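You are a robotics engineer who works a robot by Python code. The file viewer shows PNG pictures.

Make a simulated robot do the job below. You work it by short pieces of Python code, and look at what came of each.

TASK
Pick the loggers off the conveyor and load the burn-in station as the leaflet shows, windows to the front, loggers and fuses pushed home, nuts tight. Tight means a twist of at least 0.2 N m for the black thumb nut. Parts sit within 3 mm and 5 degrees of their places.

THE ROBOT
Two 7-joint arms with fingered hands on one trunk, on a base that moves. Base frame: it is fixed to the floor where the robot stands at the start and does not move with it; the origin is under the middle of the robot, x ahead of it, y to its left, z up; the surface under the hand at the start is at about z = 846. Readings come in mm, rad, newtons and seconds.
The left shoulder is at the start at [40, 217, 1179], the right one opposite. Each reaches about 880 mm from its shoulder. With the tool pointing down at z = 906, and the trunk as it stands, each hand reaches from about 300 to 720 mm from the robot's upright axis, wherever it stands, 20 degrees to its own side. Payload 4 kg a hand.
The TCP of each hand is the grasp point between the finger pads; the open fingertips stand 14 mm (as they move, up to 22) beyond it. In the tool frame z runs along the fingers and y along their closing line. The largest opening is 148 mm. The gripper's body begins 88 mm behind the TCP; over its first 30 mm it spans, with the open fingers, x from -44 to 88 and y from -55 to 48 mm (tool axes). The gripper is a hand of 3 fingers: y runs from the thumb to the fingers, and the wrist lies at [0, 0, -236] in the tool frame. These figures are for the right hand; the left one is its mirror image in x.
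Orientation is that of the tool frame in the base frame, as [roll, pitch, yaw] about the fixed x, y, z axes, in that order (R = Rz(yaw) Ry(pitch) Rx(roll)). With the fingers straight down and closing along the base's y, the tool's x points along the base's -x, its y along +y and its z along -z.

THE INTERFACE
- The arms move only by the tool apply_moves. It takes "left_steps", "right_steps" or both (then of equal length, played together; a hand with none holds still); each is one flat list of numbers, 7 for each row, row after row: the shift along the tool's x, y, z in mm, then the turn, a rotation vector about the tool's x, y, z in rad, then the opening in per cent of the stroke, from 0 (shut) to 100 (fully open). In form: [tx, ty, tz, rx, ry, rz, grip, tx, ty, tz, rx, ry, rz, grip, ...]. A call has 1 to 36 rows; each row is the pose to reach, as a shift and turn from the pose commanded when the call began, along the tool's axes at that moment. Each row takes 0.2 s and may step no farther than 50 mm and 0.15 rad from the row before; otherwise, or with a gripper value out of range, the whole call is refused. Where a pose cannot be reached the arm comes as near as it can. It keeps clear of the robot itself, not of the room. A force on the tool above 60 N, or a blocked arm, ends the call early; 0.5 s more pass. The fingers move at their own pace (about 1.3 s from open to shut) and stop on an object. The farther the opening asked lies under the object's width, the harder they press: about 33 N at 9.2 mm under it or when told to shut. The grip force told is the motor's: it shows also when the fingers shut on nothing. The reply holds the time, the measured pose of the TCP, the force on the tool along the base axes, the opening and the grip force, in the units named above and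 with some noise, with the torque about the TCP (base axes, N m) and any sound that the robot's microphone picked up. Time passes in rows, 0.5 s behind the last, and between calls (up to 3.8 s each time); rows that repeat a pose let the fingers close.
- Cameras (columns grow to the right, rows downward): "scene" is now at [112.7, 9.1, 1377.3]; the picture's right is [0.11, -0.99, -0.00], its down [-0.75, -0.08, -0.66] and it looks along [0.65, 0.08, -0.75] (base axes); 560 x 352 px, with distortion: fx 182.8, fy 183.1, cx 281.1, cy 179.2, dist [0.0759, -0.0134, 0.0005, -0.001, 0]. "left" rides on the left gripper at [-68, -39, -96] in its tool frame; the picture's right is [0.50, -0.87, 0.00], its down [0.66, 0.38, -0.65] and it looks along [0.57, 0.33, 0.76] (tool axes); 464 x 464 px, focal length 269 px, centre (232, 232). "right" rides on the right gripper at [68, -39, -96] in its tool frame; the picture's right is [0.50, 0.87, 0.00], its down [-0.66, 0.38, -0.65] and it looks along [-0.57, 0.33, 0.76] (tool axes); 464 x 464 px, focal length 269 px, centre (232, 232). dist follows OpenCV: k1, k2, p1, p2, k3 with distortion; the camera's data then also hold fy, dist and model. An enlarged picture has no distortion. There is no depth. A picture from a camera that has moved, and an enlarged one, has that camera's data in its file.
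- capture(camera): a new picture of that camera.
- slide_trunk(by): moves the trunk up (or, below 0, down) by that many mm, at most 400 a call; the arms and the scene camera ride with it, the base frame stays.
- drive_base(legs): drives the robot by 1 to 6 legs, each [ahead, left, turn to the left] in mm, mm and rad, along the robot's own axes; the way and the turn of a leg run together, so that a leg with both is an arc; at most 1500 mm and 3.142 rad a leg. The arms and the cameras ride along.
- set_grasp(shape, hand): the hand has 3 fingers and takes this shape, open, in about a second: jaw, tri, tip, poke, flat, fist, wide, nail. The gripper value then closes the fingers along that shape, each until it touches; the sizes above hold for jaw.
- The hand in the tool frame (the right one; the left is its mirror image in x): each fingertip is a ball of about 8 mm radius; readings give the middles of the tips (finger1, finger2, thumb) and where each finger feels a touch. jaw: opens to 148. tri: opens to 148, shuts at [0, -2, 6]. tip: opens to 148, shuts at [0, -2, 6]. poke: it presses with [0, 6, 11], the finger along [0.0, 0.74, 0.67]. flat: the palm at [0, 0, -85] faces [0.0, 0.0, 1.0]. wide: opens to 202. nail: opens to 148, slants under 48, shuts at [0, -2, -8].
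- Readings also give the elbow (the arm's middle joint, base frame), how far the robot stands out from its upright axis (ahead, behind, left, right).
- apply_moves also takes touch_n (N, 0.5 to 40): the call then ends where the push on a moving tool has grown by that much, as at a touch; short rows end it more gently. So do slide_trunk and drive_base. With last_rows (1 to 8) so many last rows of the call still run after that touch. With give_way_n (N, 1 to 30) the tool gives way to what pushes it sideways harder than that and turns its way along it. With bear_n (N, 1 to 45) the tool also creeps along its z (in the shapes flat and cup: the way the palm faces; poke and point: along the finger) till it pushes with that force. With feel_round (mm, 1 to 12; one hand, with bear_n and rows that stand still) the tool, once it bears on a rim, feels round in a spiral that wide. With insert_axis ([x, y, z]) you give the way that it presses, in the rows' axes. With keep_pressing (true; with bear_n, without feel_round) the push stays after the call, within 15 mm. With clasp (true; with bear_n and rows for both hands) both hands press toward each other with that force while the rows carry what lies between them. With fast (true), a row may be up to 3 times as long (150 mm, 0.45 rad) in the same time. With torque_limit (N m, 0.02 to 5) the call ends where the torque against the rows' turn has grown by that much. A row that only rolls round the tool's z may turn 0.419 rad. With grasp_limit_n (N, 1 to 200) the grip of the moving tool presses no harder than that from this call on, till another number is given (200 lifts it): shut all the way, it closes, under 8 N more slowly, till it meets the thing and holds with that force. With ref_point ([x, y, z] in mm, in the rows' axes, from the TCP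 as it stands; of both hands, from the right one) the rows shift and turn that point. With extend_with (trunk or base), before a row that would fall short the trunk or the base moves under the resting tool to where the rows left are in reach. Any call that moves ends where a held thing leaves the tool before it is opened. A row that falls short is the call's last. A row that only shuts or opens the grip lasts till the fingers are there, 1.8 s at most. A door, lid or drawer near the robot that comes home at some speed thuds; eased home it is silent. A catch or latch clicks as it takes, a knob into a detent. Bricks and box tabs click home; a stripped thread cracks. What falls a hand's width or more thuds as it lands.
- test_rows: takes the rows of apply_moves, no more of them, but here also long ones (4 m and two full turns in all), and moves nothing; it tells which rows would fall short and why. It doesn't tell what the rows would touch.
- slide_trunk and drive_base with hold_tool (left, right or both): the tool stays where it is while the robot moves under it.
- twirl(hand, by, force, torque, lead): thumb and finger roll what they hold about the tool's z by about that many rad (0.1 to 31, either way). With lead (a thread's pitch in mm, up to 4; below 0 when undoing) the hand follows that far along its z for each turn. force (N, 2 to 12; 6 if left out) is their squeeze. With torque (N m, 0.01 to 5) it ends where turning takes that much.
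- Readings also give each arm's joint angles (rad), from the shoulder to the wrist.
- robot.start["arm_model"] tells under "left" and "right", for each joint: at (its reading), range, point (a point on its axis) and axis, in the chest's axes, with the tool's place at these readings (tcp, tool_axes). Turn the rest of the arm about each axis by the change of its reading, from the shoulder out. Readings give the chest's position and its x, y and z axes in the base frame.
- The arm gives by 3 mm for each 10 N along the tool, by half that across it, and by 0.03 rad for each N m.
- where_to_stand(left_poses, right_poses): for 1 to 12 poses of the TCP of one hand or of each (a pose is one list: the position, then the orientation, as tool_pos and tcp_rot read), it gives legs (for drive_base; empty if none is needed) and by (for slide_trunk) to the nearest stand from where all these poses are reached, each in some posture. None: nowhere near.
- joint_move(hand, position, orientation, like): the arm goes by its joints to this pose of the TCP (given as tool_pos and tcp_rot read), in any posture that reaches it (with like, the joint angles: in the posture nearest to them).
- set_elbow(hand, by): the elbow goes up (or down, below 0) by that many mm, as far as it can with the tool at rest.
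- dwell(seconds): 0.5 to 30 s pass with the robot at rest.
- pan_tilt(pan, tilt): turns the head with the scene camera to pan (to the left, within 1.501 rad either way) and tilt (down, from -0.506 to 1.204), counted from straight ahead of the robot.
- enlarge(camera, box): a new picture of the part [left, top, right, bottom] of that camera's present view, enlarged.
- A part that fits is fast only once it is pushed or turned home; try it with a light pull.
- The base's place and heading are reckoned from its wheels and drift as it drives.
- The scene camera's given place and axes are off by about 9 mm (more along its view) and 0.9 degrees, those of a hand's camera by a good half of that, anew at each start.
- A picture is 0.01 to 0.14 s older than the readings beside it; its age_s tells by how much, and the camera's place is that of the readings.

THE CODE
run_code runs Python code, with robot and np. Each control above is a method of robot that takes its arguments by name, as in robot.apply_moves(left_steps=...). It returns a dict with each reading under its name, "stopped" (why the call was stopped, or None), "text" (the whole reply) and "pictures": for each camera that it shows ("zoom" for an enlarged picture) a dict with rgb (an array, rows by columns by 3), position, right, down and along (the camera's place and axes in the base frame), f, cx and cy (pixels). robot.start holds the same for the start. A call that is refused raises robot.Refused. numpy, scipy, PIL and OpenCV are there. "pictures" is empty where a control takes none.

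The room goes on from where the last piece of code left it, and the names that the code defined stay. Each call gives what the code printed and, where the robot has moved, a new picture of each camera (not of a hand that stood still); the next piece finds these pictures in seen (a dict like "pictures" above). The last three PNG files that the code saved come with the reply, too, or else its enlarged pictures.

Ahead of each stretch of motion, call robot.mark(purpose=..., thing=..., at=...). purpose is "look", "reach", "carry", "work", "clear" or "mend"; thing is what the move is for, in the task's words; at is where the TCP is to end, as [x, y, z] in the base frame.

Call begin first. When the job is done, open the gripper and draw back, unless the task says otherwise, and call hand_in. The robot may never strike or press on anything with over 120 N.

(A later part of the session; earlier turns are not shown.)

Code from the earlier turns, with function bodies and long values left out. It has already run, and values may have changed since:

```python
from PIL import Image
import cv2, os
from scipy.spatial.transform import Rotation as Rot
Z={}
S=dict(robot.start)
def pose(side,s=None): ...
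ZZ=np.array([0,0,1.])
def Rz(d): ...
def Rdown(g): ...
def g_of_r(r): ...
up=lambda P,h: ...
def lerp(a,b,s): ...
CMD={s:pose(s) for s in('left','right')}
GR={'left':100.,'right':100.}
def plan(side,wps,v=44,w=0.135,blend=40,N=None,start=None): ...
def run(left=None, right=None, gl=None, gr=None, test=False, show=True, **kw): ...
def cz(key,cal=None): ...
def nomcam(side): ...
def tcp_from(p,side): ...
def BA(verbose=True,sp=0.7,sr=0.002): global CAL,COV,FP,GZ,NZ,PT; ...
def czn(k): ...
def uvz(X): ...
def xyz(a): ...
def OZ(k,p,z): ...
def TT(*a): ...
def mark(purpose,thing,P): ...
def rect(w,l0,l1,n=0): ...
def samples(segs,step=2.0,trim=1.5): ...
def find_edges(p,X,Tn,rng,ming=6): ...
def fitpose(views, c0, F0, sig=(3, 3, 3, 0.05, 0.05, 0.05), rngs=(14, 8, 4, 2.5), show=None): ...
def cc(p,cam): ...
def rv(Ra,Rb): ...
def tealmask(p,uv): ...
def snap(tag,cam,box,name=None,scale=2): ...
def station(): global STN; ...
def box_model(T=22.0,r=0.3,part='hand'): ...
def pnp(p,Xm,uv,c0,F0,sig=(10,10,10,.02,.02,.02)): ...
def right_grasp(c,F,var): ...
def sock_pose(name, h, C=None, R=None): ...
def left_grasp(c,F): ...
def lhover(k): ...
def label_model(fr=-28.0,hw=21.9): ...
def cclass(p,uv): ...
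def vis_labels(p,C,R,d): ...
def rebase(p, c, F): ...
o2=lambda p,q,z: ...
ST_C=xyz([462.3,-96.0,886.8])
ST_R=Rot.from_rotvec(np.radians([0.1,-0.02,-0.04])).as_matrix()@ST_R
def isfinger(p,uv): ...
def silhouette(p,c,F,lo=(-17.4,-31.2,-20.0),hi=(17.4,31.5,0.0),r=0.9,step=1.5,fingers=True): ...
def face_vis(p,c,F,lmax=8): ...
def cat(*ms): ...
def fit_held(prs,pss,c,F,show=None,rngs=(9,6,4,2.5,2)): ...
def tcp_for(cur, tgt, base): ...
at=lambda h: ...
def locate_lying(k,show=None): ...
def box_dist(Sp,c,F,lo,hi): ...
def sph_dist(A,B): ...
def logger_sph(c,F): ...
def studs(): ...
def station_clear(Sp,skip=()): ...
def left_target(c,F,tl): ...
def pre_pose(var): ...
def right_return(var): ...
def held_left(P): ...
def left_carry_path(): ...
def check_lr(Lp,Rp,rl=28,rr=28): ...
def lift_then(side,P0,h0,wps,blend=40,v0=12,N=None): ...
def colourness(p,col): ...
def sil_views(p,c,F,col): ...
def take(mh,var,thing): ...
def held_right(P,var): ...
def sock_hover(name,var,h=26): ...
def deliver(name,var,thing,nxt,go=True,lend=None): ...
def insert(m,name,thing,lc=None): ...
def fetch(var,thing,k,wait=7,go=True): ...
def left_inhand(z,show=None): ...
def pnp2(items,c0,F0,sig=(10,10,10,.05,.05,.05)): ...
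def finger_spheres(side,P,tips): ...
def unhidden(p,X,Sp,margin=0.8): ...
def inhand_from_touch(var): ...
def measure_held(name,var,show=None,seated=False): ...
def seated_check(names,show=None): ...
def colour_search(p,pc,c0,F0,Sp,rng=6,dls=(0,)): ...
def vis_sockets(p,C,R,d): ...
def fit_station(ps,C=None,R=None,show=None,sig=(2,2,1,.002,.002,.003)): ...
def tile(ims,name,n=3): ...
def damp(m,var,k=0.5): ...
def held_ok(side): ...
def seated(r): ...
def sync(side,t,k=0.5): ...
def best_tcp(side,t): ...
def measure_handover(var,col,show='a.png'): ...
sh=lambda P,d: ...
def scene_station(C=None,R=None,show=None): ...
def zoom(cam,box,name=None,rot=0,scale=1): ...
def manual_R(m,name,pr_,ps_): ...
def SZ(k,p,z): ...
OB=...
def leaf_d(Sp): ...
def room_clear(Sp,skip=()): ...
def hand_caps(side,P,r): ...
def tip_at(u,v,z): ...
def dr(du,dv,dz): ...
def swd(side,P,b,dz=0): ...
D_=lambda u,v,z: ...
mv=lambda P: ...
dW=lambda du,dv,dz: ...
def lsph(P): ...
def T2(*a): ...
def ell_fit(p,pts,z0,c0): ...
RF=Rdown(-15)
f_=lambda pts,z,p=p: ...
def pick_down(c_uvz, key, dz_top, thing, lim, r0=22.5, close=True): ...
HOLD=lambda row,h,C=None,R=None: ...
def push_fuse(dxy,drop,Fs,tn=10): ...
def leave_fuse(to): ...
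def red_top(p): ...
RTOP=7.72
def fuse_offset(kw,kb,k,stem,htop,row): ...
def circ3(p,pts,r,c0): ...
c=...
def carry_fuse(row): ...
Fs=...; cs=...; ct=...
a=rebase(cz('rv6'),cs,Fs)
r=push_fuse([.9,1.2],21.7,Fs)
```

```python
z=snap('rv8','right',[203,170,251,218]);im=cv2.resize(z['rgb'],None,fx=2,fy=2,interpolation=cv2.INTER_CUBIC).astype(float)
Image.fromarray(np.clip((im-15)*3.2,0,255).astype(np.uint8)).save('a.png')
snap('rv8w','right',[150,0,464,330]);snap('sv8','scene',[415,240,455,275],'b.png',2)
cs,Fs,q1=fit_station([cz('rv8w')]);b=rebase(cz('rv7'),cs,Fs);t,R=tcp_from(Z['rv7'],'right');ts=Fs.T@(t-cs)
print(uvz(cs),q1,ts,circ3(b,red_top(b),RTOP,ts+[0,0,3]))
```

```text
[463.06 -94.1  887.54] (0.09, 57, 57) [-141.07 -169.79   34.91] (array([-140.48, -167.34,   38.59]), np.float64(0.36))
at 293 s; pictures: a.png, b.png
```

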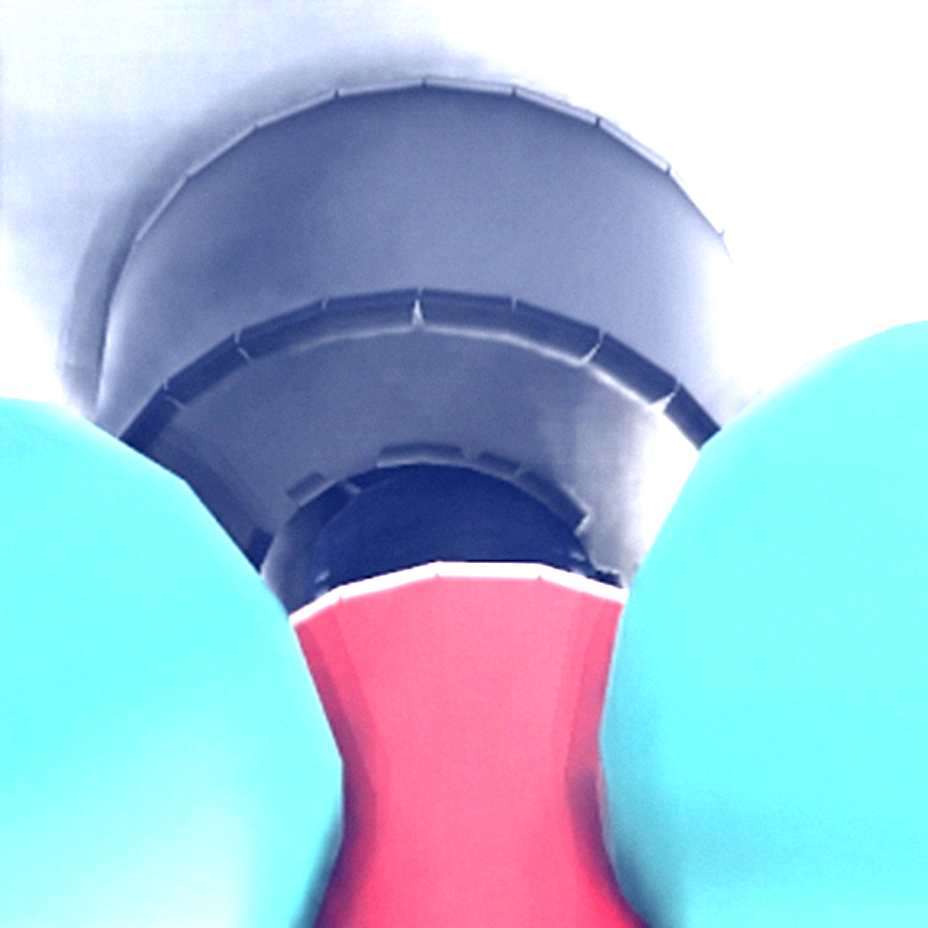

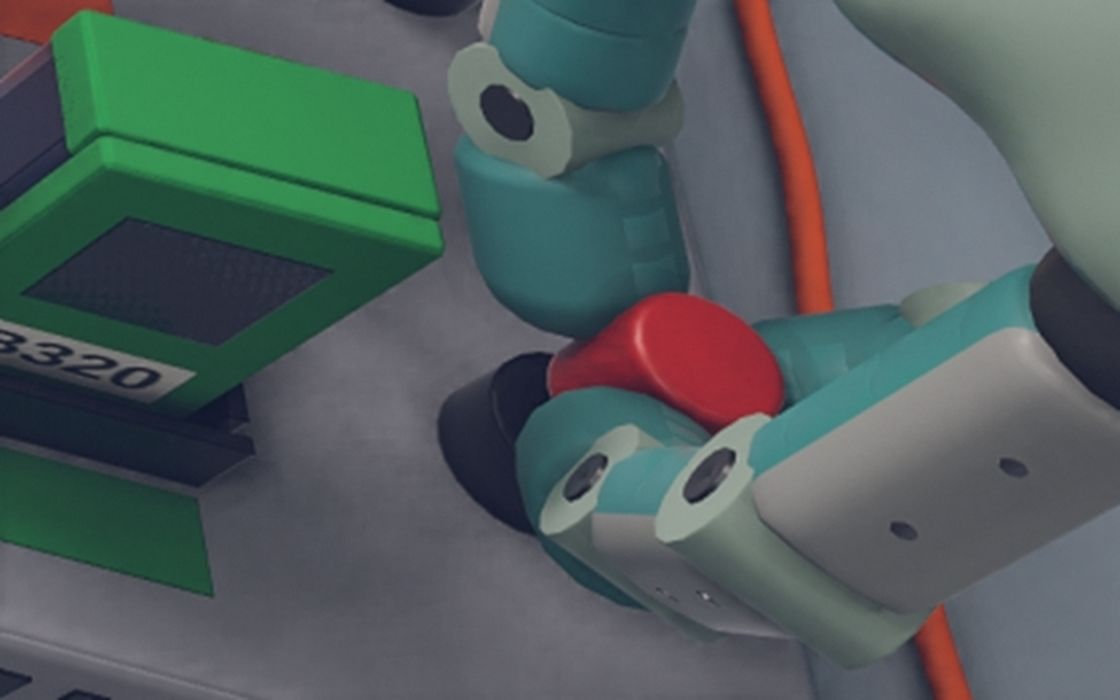

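```python
P0=CMD['right'];d=Fs@np.r_[.3,-2.0,0];z0=pose('right')[0]
Rp=[(P0[0]+d*a_-[0,0,h],P0[1]) for a_,h in[(.6,-.3),(1,0),(1,1.5),(1,3.5),(1,6),(1,8.5),(1,11),(1,13),(1,15),(1,17),(1,18.5)]]
mark('work','red fuse',(P0[0]+d-[0,0,9.2],P0[1]))
r=run(None,Rp,None,0,touch_n=11);print('moved',Fs.T@(pose('right')[0]-z0),seated(r))
snap('rv9','right',[181,165,271,255],'a.png',2)
```

```text
t 295.9 stopped: stopped in row 11 (right hand): the force on the tool changed by as much as was asked; the commanded pose now lies on the row's line, as far along as the tool got
  right [ 244.6 -340.6  911.5] err [0.82 1.81 7.01] [-0.06 -0.1  -0.05] F [0.4, 0.2, 3.0] T [0.07, 0.01, -0.03] op 10.1 gf 21.9 tips [[11.7, 6.8, 5.1], [-11.4, 5.9, 4.4], [-0.5, -11.2, 5.1]]
  + right_touch : [[8.3, 5.1, 5.1], [-6.9, 3.1, 4.7], [0.5, -7.3, 5.5]]
  + right joints allow a turn about the tool's z of : [0.873, -5.236]
  + heard : snap
  + stopped in row 11 (right hand) : the force on the tool changed by as much as was asked; the commanded pose now lies on the row's line, as far along as the tool got
moved [  0.62  -0.09 -11.5 ] True
at 296 s; pictures: scene, right, a.png
```

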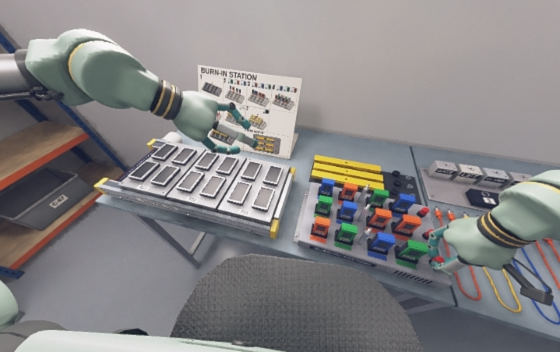

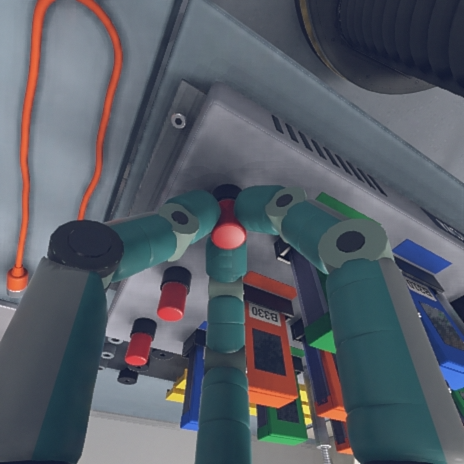

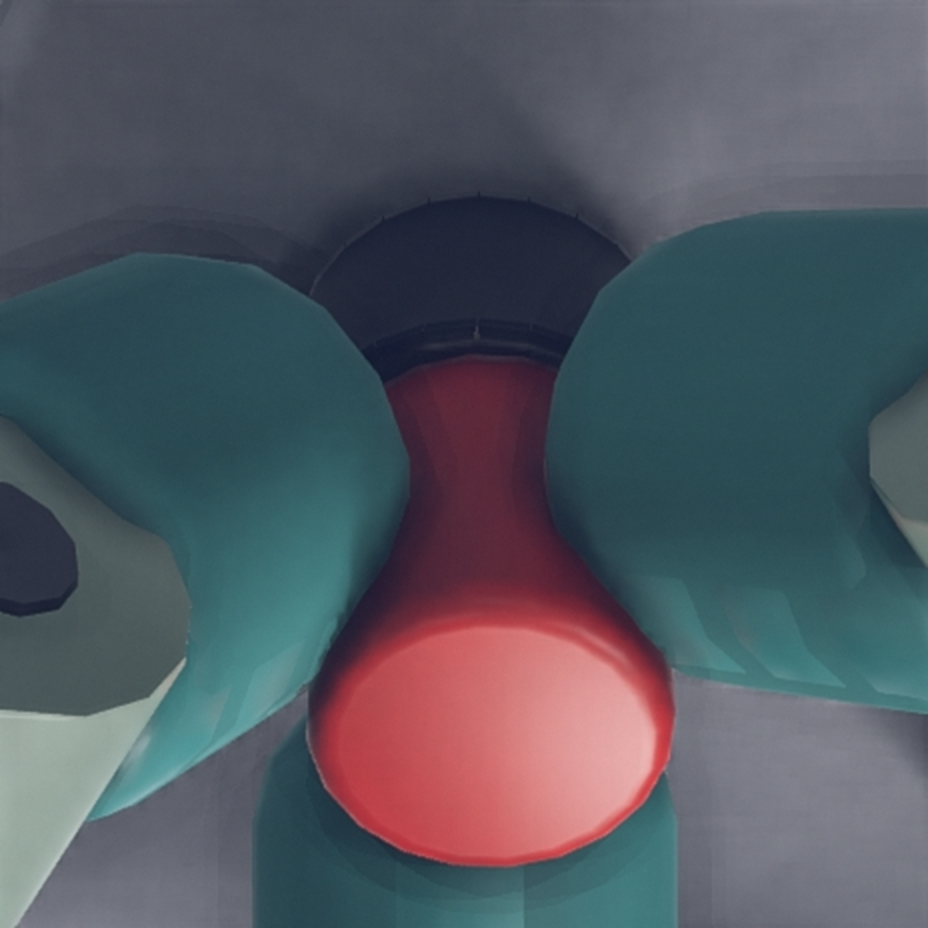

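```python
BP={3:[((91,104),(646,27)),((78,164),(556,118)),((906,249),(689,717)),((913,313),(635,772)),((485,205),(639,491))],
    2:[((81,200),(506,186)),((66,264),(416,277)),((932,365),(598,816)),((938,436),(541,871)),((490,313),(529,611))],
    1:[((59,294),(376,319)),((42,362),(289,408)),((942,470),(518,895)),((483,414),(430,711))]}
for k,v in BP.items():
    print(k)
    for p,q in v: print('  ',T2('sb1',p,'lb1',q),SZ('sb1',p,873.5).round(1),SZ('lb1',q,873.5).round(1))
snap('lb2','left',[222,30,272,105],'a.png',2);snap('sb2','scene',[345,158,385,190],'b.png',2)
```

```text
3
   (array([660.65,  75.46, 873.75]), 1.58) [663.4  75.3 873.5] [658.7  76.6 873.5]
   (array([632.35,  74.88, 873.19]), 1.33) [634.   74.7 873.5] [630.4  76.4 873.5]
   (array([ 664.21, -172.96,  874.11]), 1.4) [ 667.1 -173.8  873.5] [ 662.9 -171.9  873.5]
   (array([ 635.91, -173.17,  874.4 ]), 1.5) [ 639.2 -174.3  873.5] [ 634.7 -172.5  873.5]
   (array([648.29, -49.04, 873.86]), 1.44) [650.9 -49.5 873.5] [646.7 -47.8 873.5]
2
   (array([615.73,  71.35, 873.56]), 1.49) [618.   71.1 873.5] [613.9  72.7 873.5]
   (array([586.85,  71.19, 873.57]), 1.42) [588.9  70.9 873.5] [585.2  72.4 873.5]
   (array([ 616.16, -177.47,  874.03]), 1.24) [ 618.6 -178.3  873.5] [ 615.  -176.5  873.5]
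   (array([ 586.95, -176.97,  874.16]), 1.76) [ 590.1 -178.1  873.5] [ 585.3 -175.4  873.5]
   (array([601.7 , -52.96, 873.68]), 1.4) [603.9 -53.4 873.5] [600.1 -51.5 873.5]
1
   (array([573.69,  71.08, 873.79]), 1.31) [575.8  70.8 873.5] [572.4  72.  873.5]
   (array([545.3 ,  71.15, 873.98]), 0.99) [547.1  70.9 873.5] [544.5  71.6 873.5]
   (array([ 574.56, -177.4 ,  874.  ]), 1.47) [ 577.1 -178.3  873.5] [ 573.2 -176.   873.5]
   (array([559.75, -52.95, 874.09]), 1.55) [562.4 -53.6 873.5] [558.4 -51.9 873.5]
at 296 s; pictures: a.png, b.png
```

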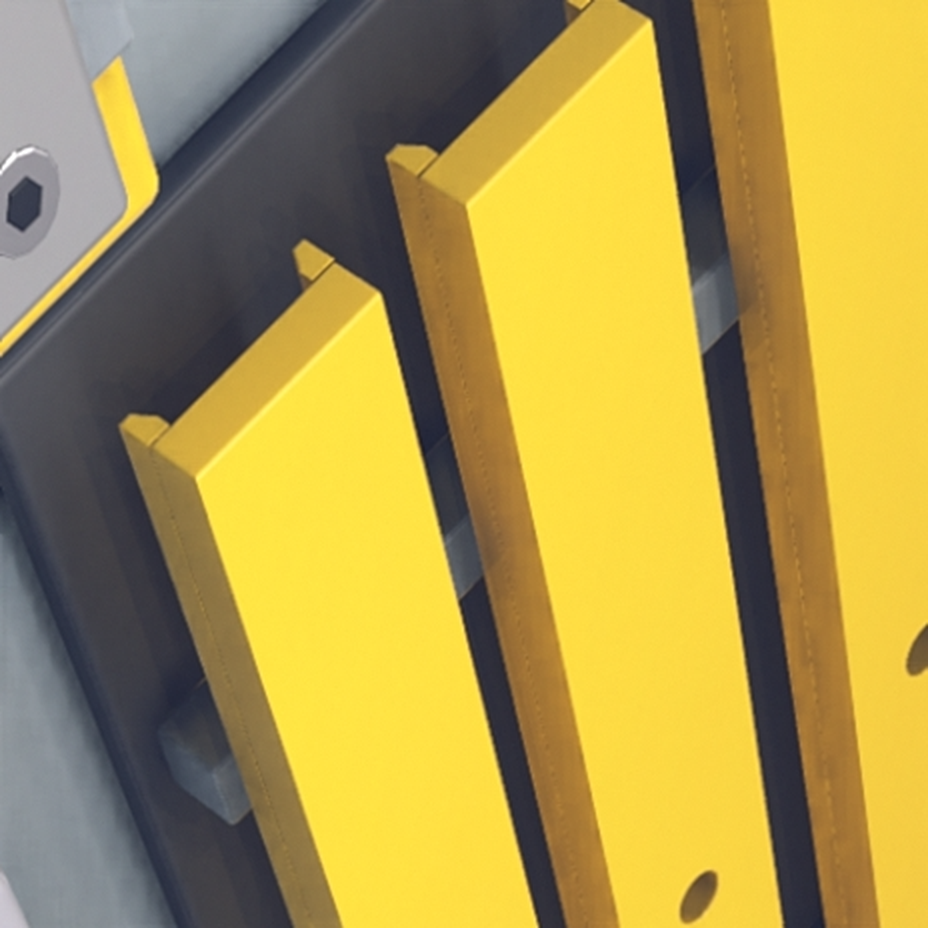

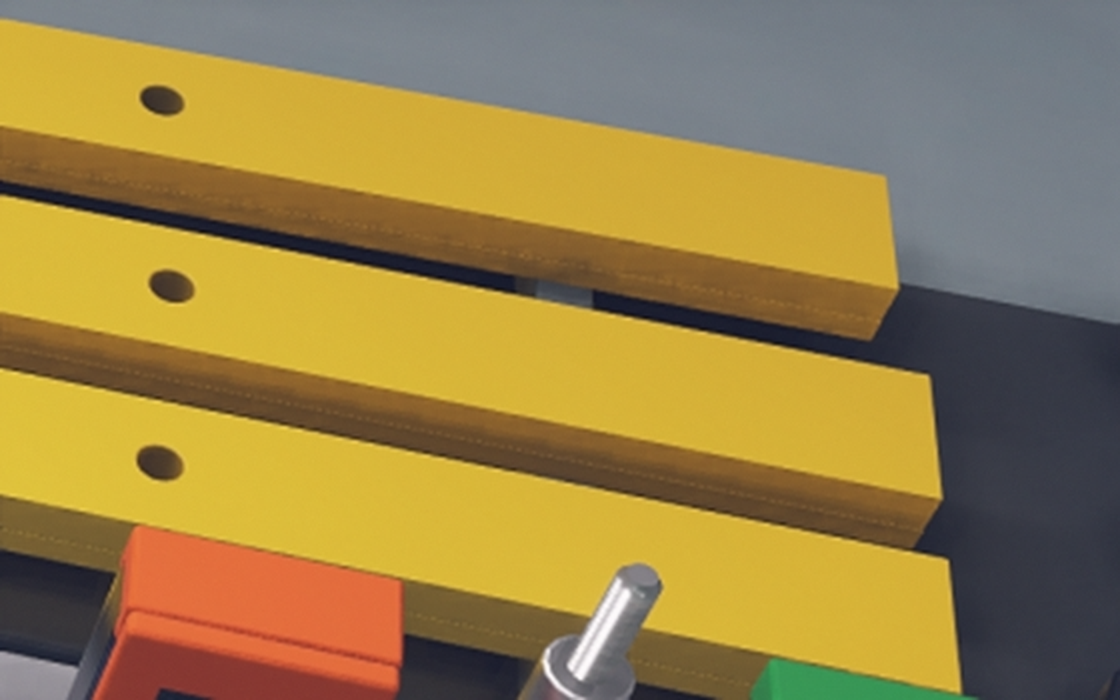

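```python
OB['fuses']=((312,-278,887),(473,-256,918))
RB=Rdown(75.6)
P0=CMD['right'];hvB=(xyz([642,-50.5,899]),RB)
Rp=[P0,P0,up(P0,7),up(P0,26)]+plan('right',[(P0[0]+dW(10,0,72),lerp(P0,hvB,.1)[1]),(xyz([500,-150,1003]),lerp(P0,hvB,.6)[1]),(xyz([630,-60,960]),RB),hvB],start=up(P0,26),blend=[30,60,35])
rs=[22]*6+[33.2]*(len(Rp)-6)
print(len(Rp),[room_clear(hand_caps('right',P,r_)) for P,r_ in zip(Rp,rs)][3:],[round(sph_dist(hand_caps('right',P,33),hand_caps('left',CMD['left'],36))) for P in Rp[-8:]])
rt=run(None,Rp+[up(hvB,-27)],None,[g_of_r(x) for x in rs],test=True)
```

```text
19 [('fuses', 5), ('fuses', 19), ('loggers', 29), ('loggers', 22), ('loggers', 25), ('loggers', 28), ('loggers', 32), ('loggers', 34), ('loggers', 34), ('loggers', 37), ('loggers', 55), ('loggers', 80), ('bars', 79), ('bars', 50), ('bars', 22), ('bars', 12)] [314, 305, 301, 300, 303, 310, 306, 306]
every row is in reach
at 296 s; pictures: scene
```

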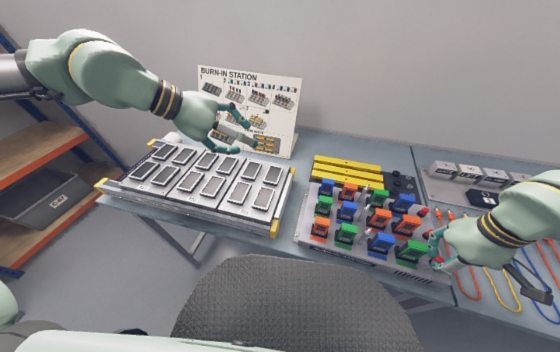

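```python
mark('reach','yellow bar',hvB)
r=run(None,Rp,None,[g_of_r(x) for x in rs])
snap('rB1w','right',[0,0,464,464],'a.png',2);snap('sB1','scene',[308,140,398,196],'b.png',2);snap('lB1','left',[205,0,305,155],'c.png',2)
```

```text
t 301.7 stopped: None
  right [ 606.  -216.6  898.4] err [-1.05 -1.66 -0.6 ] [0.02 0.09 0.12] F [0.8, -1.4, 0.8] T [0.02, -0.03, 0.02] op 50.7 gf 0.1 tips [[28.5, 17.3, 5.9], [-29.5, 17.3, 5.4], [0.2, -33.2, 5.9]]
  + right joints allow a turn about the tool's z of : [3.142, -3.142]
at 302 s; pictures: scene, right, a.png, b.png, c.png
```

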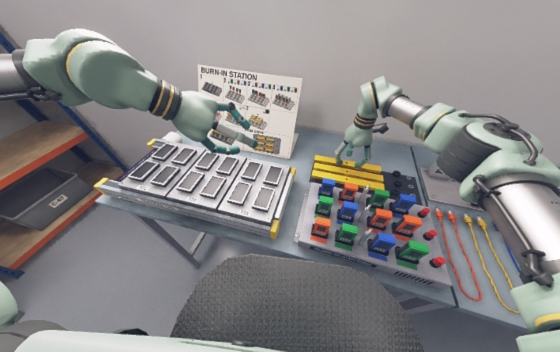

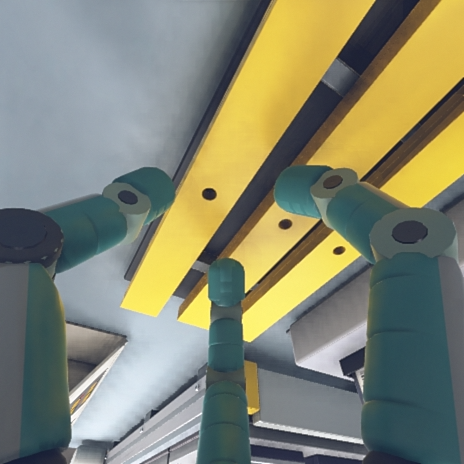

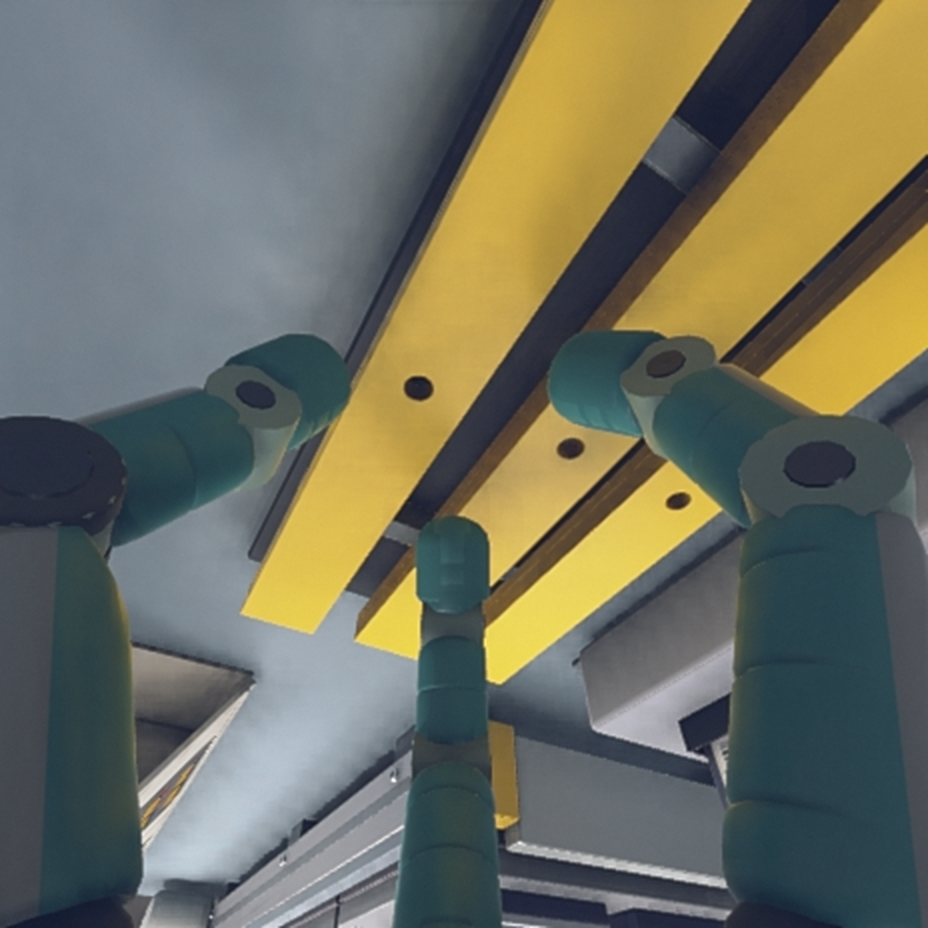

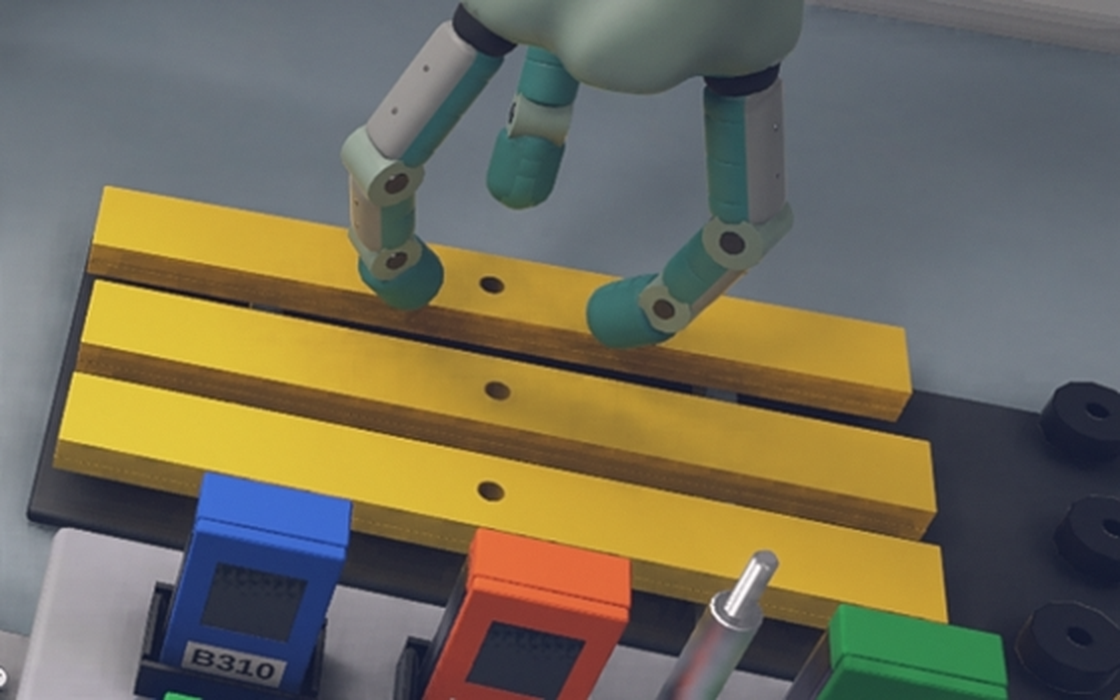

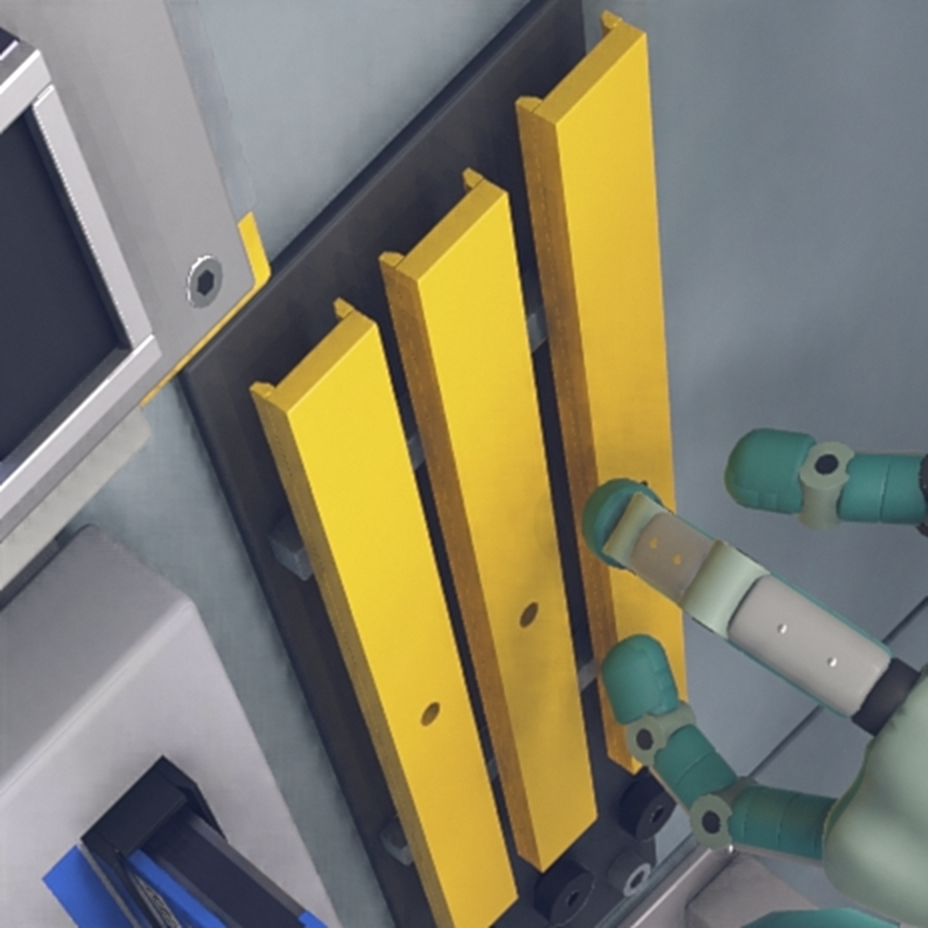

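```python
z=snap('rB1','right',[190,170,360,270],'a.png',2)
for zz in(871,873,875):
    H_=[SZ('rB1w',p,zz) for p in[(418,388),(570,448),(678,501)]];print(zz,np.round(H_,1).tolist(),np.round(np.diff(H_,axis=0)[:,0],2),'ends',SZ('rB1w',(241,613),zz).round(1),SZ('rB1w',(314,633),zz).round(1),'near edge',SZ('rB1w',(751,0),zz).round(1),SZ('rB1w',(550,290),zz).round(1),'far edge',SZ('rB1w',(553,0),zz).round(1),'bar2 far',SZ('rB1w',(882,0),zz).round(1),SZ('rB1w',(613,328),zz).round(1))
t,R=tcp_from(Z['rB1w'],'right');print(uvz(t),[uvz(t+R@q).round(1) for q in np.array(S['right_fingertips'])])
# fingertips seen from outside
for p,q in [((402,274),(620,517)),((620,315),(637,666)),((520,175),(762,470))]: print('tip',T2('sB1',p,'lB1',q))
print('hole2',T2('sB1',(497,391),'lB1',(529,614)),'hole1',T2('sB1',(491,491),'lB1',(430,714)))
```

```text
871 [[648.8, -48.6, 871.0], [601.2, -52.9, 871.0], [558.1, -53.1, 871.0]] [-47.61 -43.07] ends [660.4  78.5 871. ] [630.8  77.5 871. ] near edge [ 635.9 -147.2  871. ] [634.7 -88.2 871. ] far edge [ 665.1 -129.8  871. ] bar2 far [ 616.6 -158.6  871. ] [615.7 -88.3 871. ]
873 [[649.3, -49.8, 873.0], [602.5, -54.0, 873.0], [560.1, -54.3, 873.0]] [-46.83 -42.36] ends [660.7  75.2 873. ] [631.6  74.3 873. ] near edge [ 636.6 -146.7  873. ] [635.5 -88.8 873. ] far edge [ 665.3 -129.7  873. ] bar2 far [ 617.6 -158.   873. ] [616.7 -88.9 873. ]
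875 [[649.8, -51.1, 875.0], [603.7, -55.2, 875.0], [562.1, -55.4, 875.0]] [-46.04 -41.65] ends [661.   71.9 875. ] [632.4  71.  875. ] near edge [ 637.3 -146.3  875. ] [636.2 -89.3 875. ] far edge [ 665.5 -129.6  875. ] bar2 far [ 618.6 -157.4  875. ] [617.7 -89.4 875. ]
[641.02 -52.73 898.57] [array([624.1, -81.5, 892.7]), array([623.3, -23.5, 893.2]), array([674.2, -52.5, 892.6])]
tip (array([621.99, -18.24, 894.39]), 1.21)
tip (array([623.72, -82.55, 893.75]), 0.78)
tip (array([676.52, -50.32, 895.94]), 1.32)
hole2 (array([602.8 , -53.14, 872.56]), 1.25) hole1 (array([560.78, -53.42, 872.74]), 1.37)
at 302 s; pictures: a.png
```

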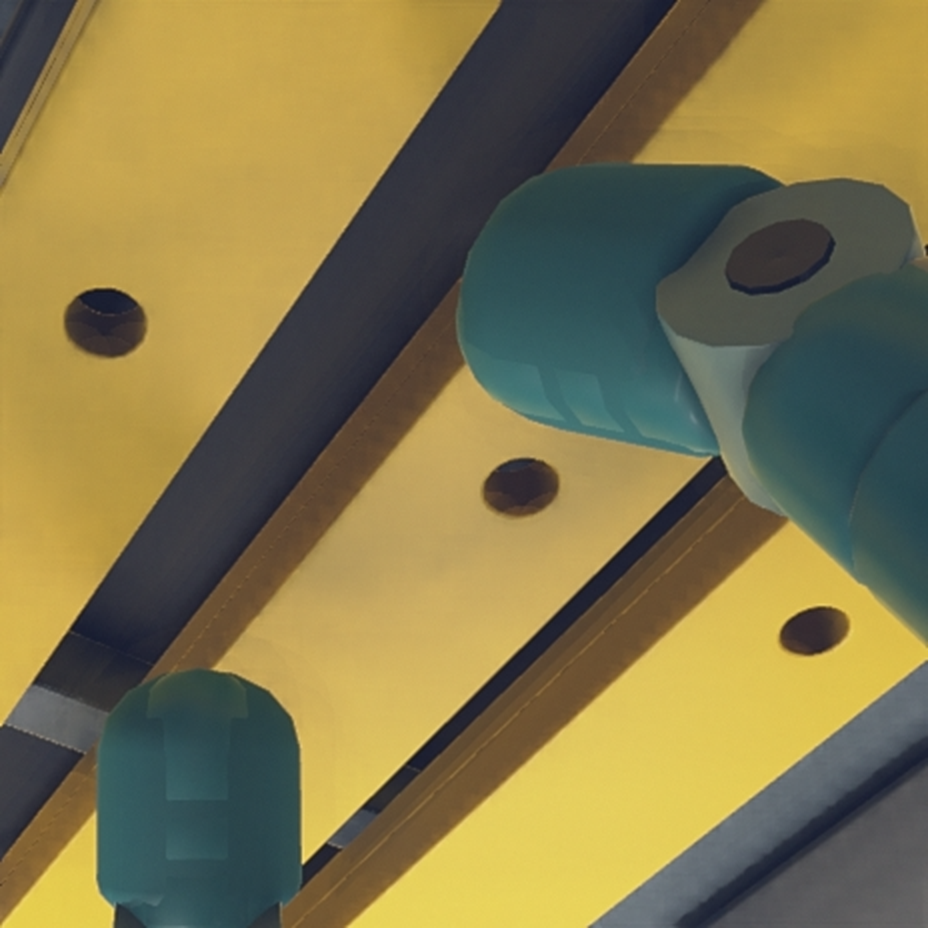

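```python
P0=CMD['right'];d=dW(2.7,2.4,-25.3);RB3=Rz(.5)@P0[1];g=(P0[0]+d,RB3)
Rp=[(P0[0]+np.r_[d[:2]*a,d[2]*b],RB3) for a,b in((.7,.18),(1,.4),(1,.6),(1,.75),(1,.88),(1,1))]
mark('reach','yellow bar',g)
r=run(None,Rp,None,GR['right'],touch_n=5)
print(uvz(pose('right')[0]))
if not r['stopped']: r=run(None,[g],None,0,grasp_limit_n=25)
snap('sB2','scene',[308,140,398,196],'b.png',2)
```

```text
t 303.5 stopped: None
  right [ 609.5 -215.3  872.3] err [-0.78 -1.98 -1.4 ] [0.16 0.17 0.08] F [0.5, -0.9, -0.2] T [0.03, 0.01, 0.01] op 50.7 gf 0.0 tips [[28.5, 17.3, 5.9], [-29.5, 17.3, 5.4], [0.2, -33.2, 5.9]]
  + right_touch : [None, [-34.8, 26.9, 2.1], None]
  + right joints allow a turn about the tool's z of : [3.142, -3.142]
[644.46 -50.21 872.3 ]
t 304.8 stopped: None
  right [ 610.6 -215.   871.3] err [ 0.32 -1.68 -2.4 ] [0.05 0.2  0.08] F [-0.3, -0.4, -1.2] T [0.01, -0.02, 0.01] op 33.7 gf 25.3 tips [[9.5, 12.6, 1.6], [-10.0, 12.5, 1.8], [0.2, -27.1, 6.6]]
  + left_mean force : [-0.12, -0.15, -0.11]
  + right_mean force : [0.04, 0.12, 0.17]
  + right_touch : [[9.3, 6.0, 4.5], [-8.2, 5.8, 5.0], [0.6, -22.8, 5.9]]
  + right joints allow a turn about the tool's z of : [3.142, -3.142]
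at 305 s; pictures: scene, right, b.png
```

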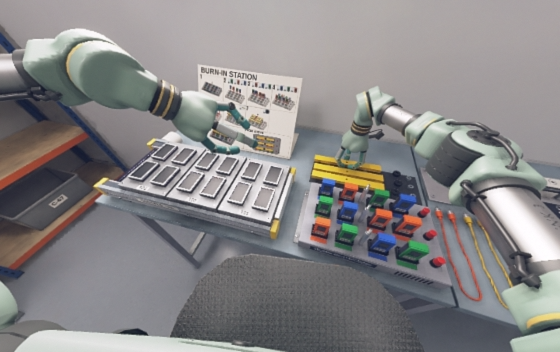

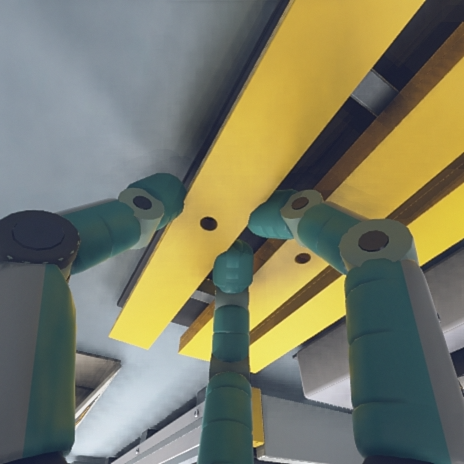

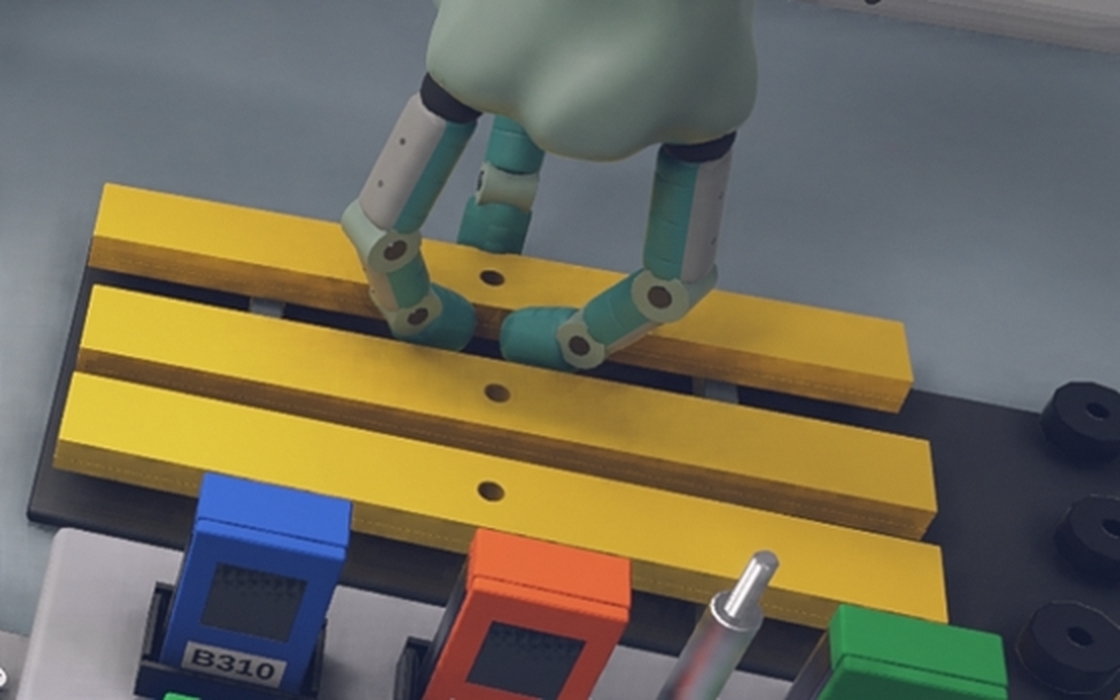

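```python
P0=CMD['right'];hvS=(ST_C+ST_R@[-8.5,0,104],Rdown(75.3))
mark('carry','yellow bar',hvS)
r=run(None,[up(P0,3),up(P0,10),up(P0,22),up(P0,36)],None,0)
snap('sB3','scene',[308,135,398,191],'b.png',2);snap('rB3w','right',[0,0,464,464],'a.png',2);snap('lB3','left',[225,0,325,155],'c.png',2)
```

```text
t 306.2 stopped: None
  right [ 610.9 -215.   908.5] err [ 0.62 -1.68 -1.2 ] [0.05 0.2  0.08] F [0.2, 0.3, -0.8] T [0.03, -0.02, -0.01] op 32.3 gf 24.9 tips [[6.7, 11.9, -0.2], [-6.9, 12.2, 0.3], [0.2, -27.1, 6.6]]
  + right_touch : [[3.3, 8.9, 2.9], [-2.5, 9.4, 3.3], [-0.7, -22.2, 5.8]]
  + right joints allow a turn about the tool's z of : [3.142, -3.142]
at 306 s; pictures: scene, right, b.png, a.png, c.png
```

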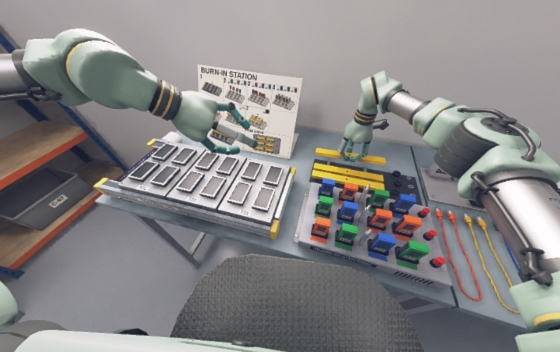

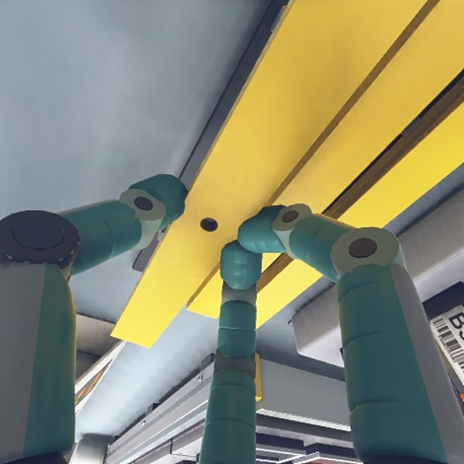

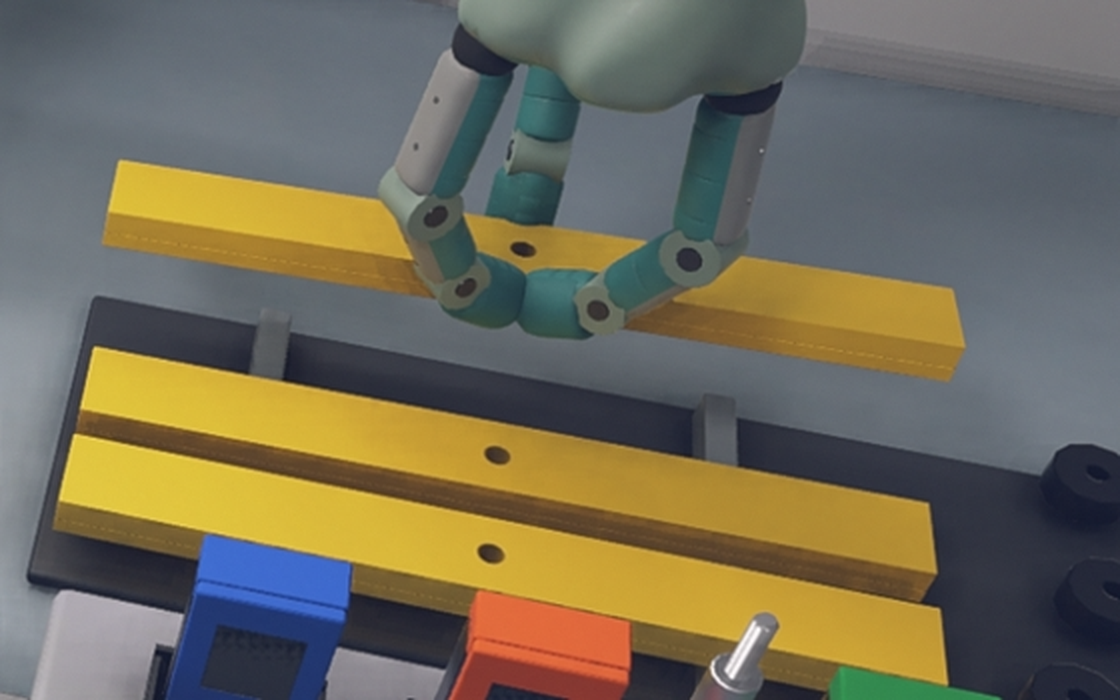

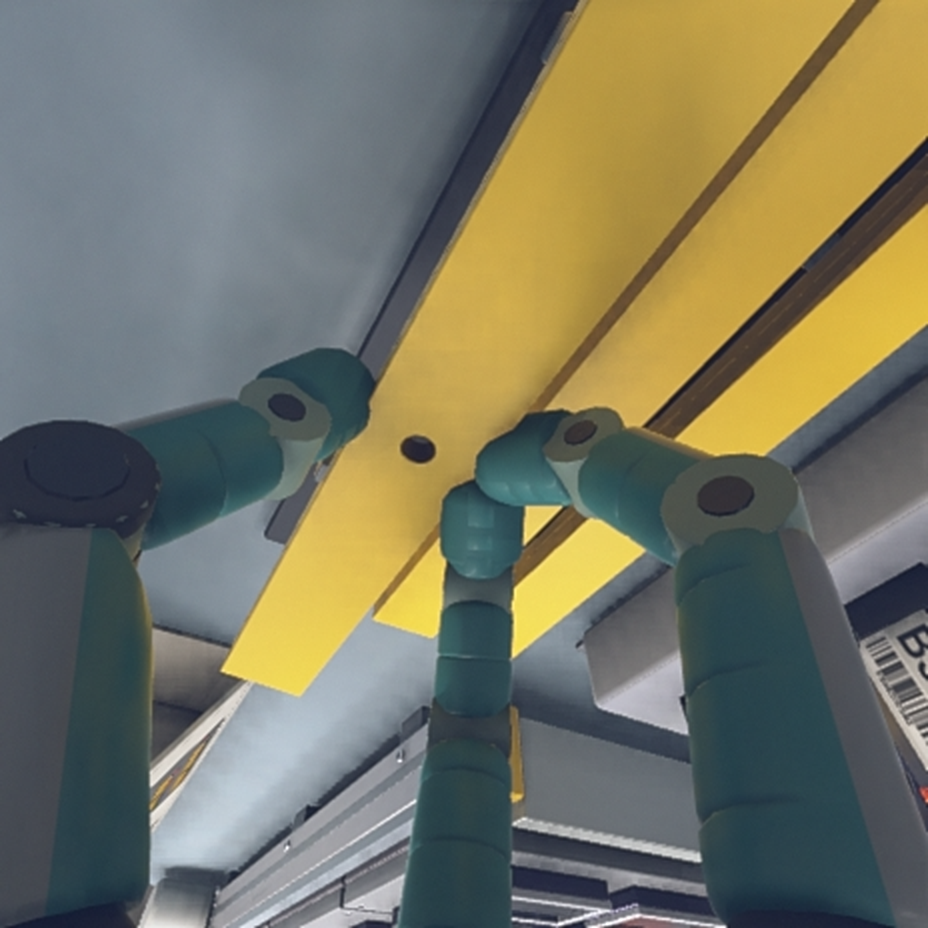

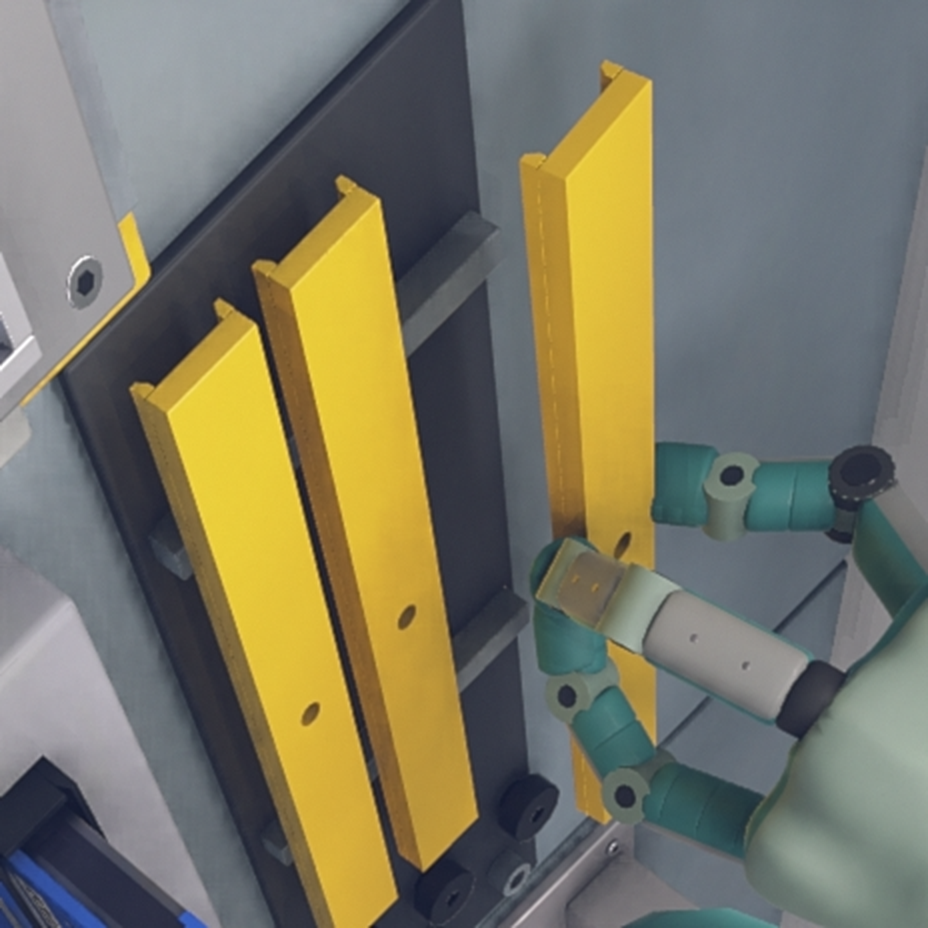

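```python
BW,BL,BH=14.35,124.2,12.6
BM=dict(fl=(BW,BL,0),nl=(-BW,BL,0),fr=(BW,-BL,0),nr=(-BW,-BL,0),h=(0,0,0),nlb=(-BW,BL,-BH),flb=(BW,BL,-BH),nrb=(-BW,-BL,-BH),frb=(BW,-BL,-BH))
FWk=np.c_[dW(1,0,0),dW(0,1,0),ZZ]
def bar_item(p,d,w=1): return (p,[BM[k] for k in d],list(d.values()),w)
iS=bar_item(cz('sB3'),dict(fl=(120,159),nl=(107,213),fr=(953,289),nr=(964,348),h=(523,249),nlb=(103,244),nrb=(950,380)))
iL=bar_item(cz('lB3'),dict(fl=(651,81),nl=(567,180),h=(623,545),nlb=(521,157),flb=(602,64)))
iR=bar_item(cz('rB3w'),dict(h=(417,449),fl=(221,672),nl=(301,696)))
t,R=tcp_from(Z['rB3w'],'right')
for its in([iS],[iL],[iS,iL,iR]):
    c,F,e=pnp2(its,t+dW(8,0,0),FWk,sig=(10,10,3,.3,.3,.3));print(uvz(c),np.degrees(Rot.from_matrix(FWk.T@F).as_rotvec()),np.abs(e).max().round(1),'in tool',R.T@(c-t))
r=robot.capture(camera='right');z=snap('rB3','right',[160,160,320,300],'a.png',2)
```

```text
[653.47 -48.24 911.59] [-1.48  3.91  0.63] 1.0 in tool [-0.95 -8.61 -2.29]
[654.19 -51.16 907.44] [-1.75  4.87  0.8 ] 1.5 in tool [ 1.99 -9.27  1.86]
[652.39 -47.89 911.  ] [-1.59  5.07  1.24] 4.0 in tool [-1.32 -7.53 -1.7 ]
at 306 s; pictures: a.png
```

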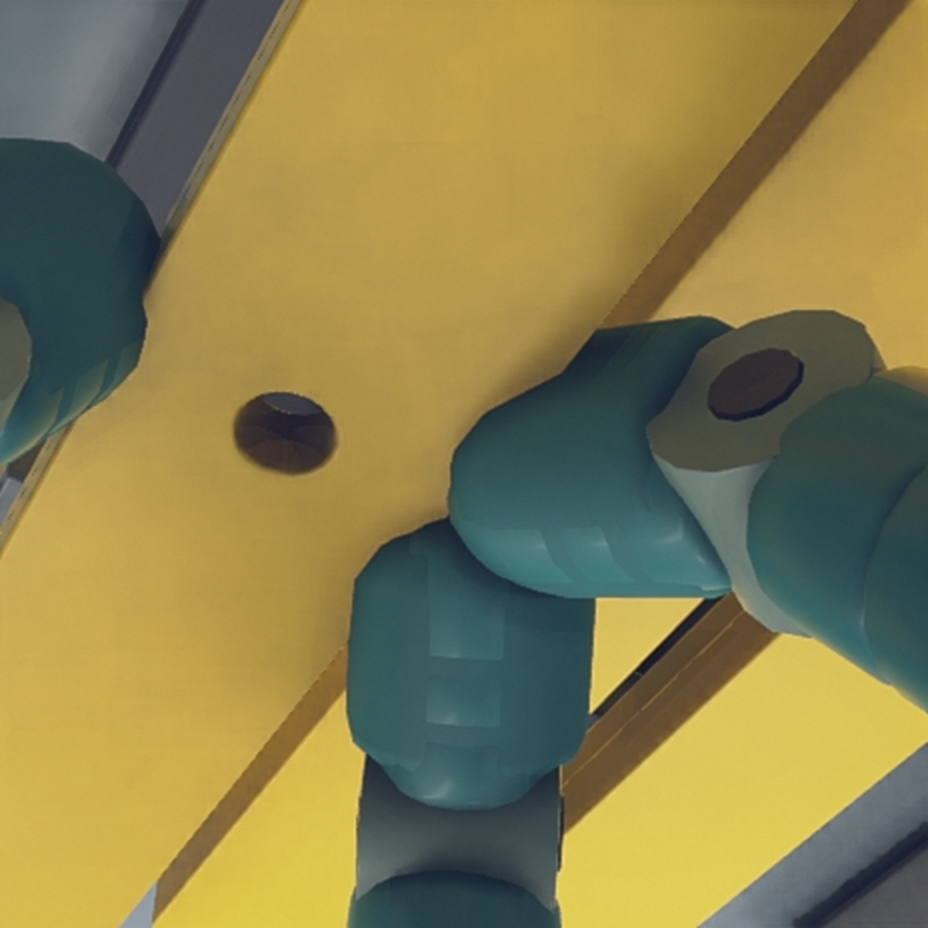

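```python
P0=CMD['right']
r=run(None,[P0,P0,P0],None,0,grasp_limit_n=14)
z=snap('rB4','right',[160,160,320,300],'a.png',2)
```

```text
t 307.4 stopped: None
  right [ 611.1 -215.1  908.9] err [ 0.82 -1.78 -0.8 ] [0.16 0.17 0.08] F [-0.2, -0.1, -1.3] T [-0.01, -0.01, -0.03] op 31.1 gf 14.4 tips [[6.4, 11.9, 0.9], [-6.2, 12.1, 0.7], [0.2, -27.1, 6.6]]
  + left_mean force : [0.23, 0.06, -0.03]
  + right_mean force : [-0.1, -0.03, -0.87]
  + right_touch : [[4.4, 8.1, 1.4], [-4.9, 8.3, 2.6], [0.4, -23.2, 6.5]]
  + right joints allow a turn about the tool's z of : [3.142, -3.142]
at 307 s; pictures: scene, a.png
```

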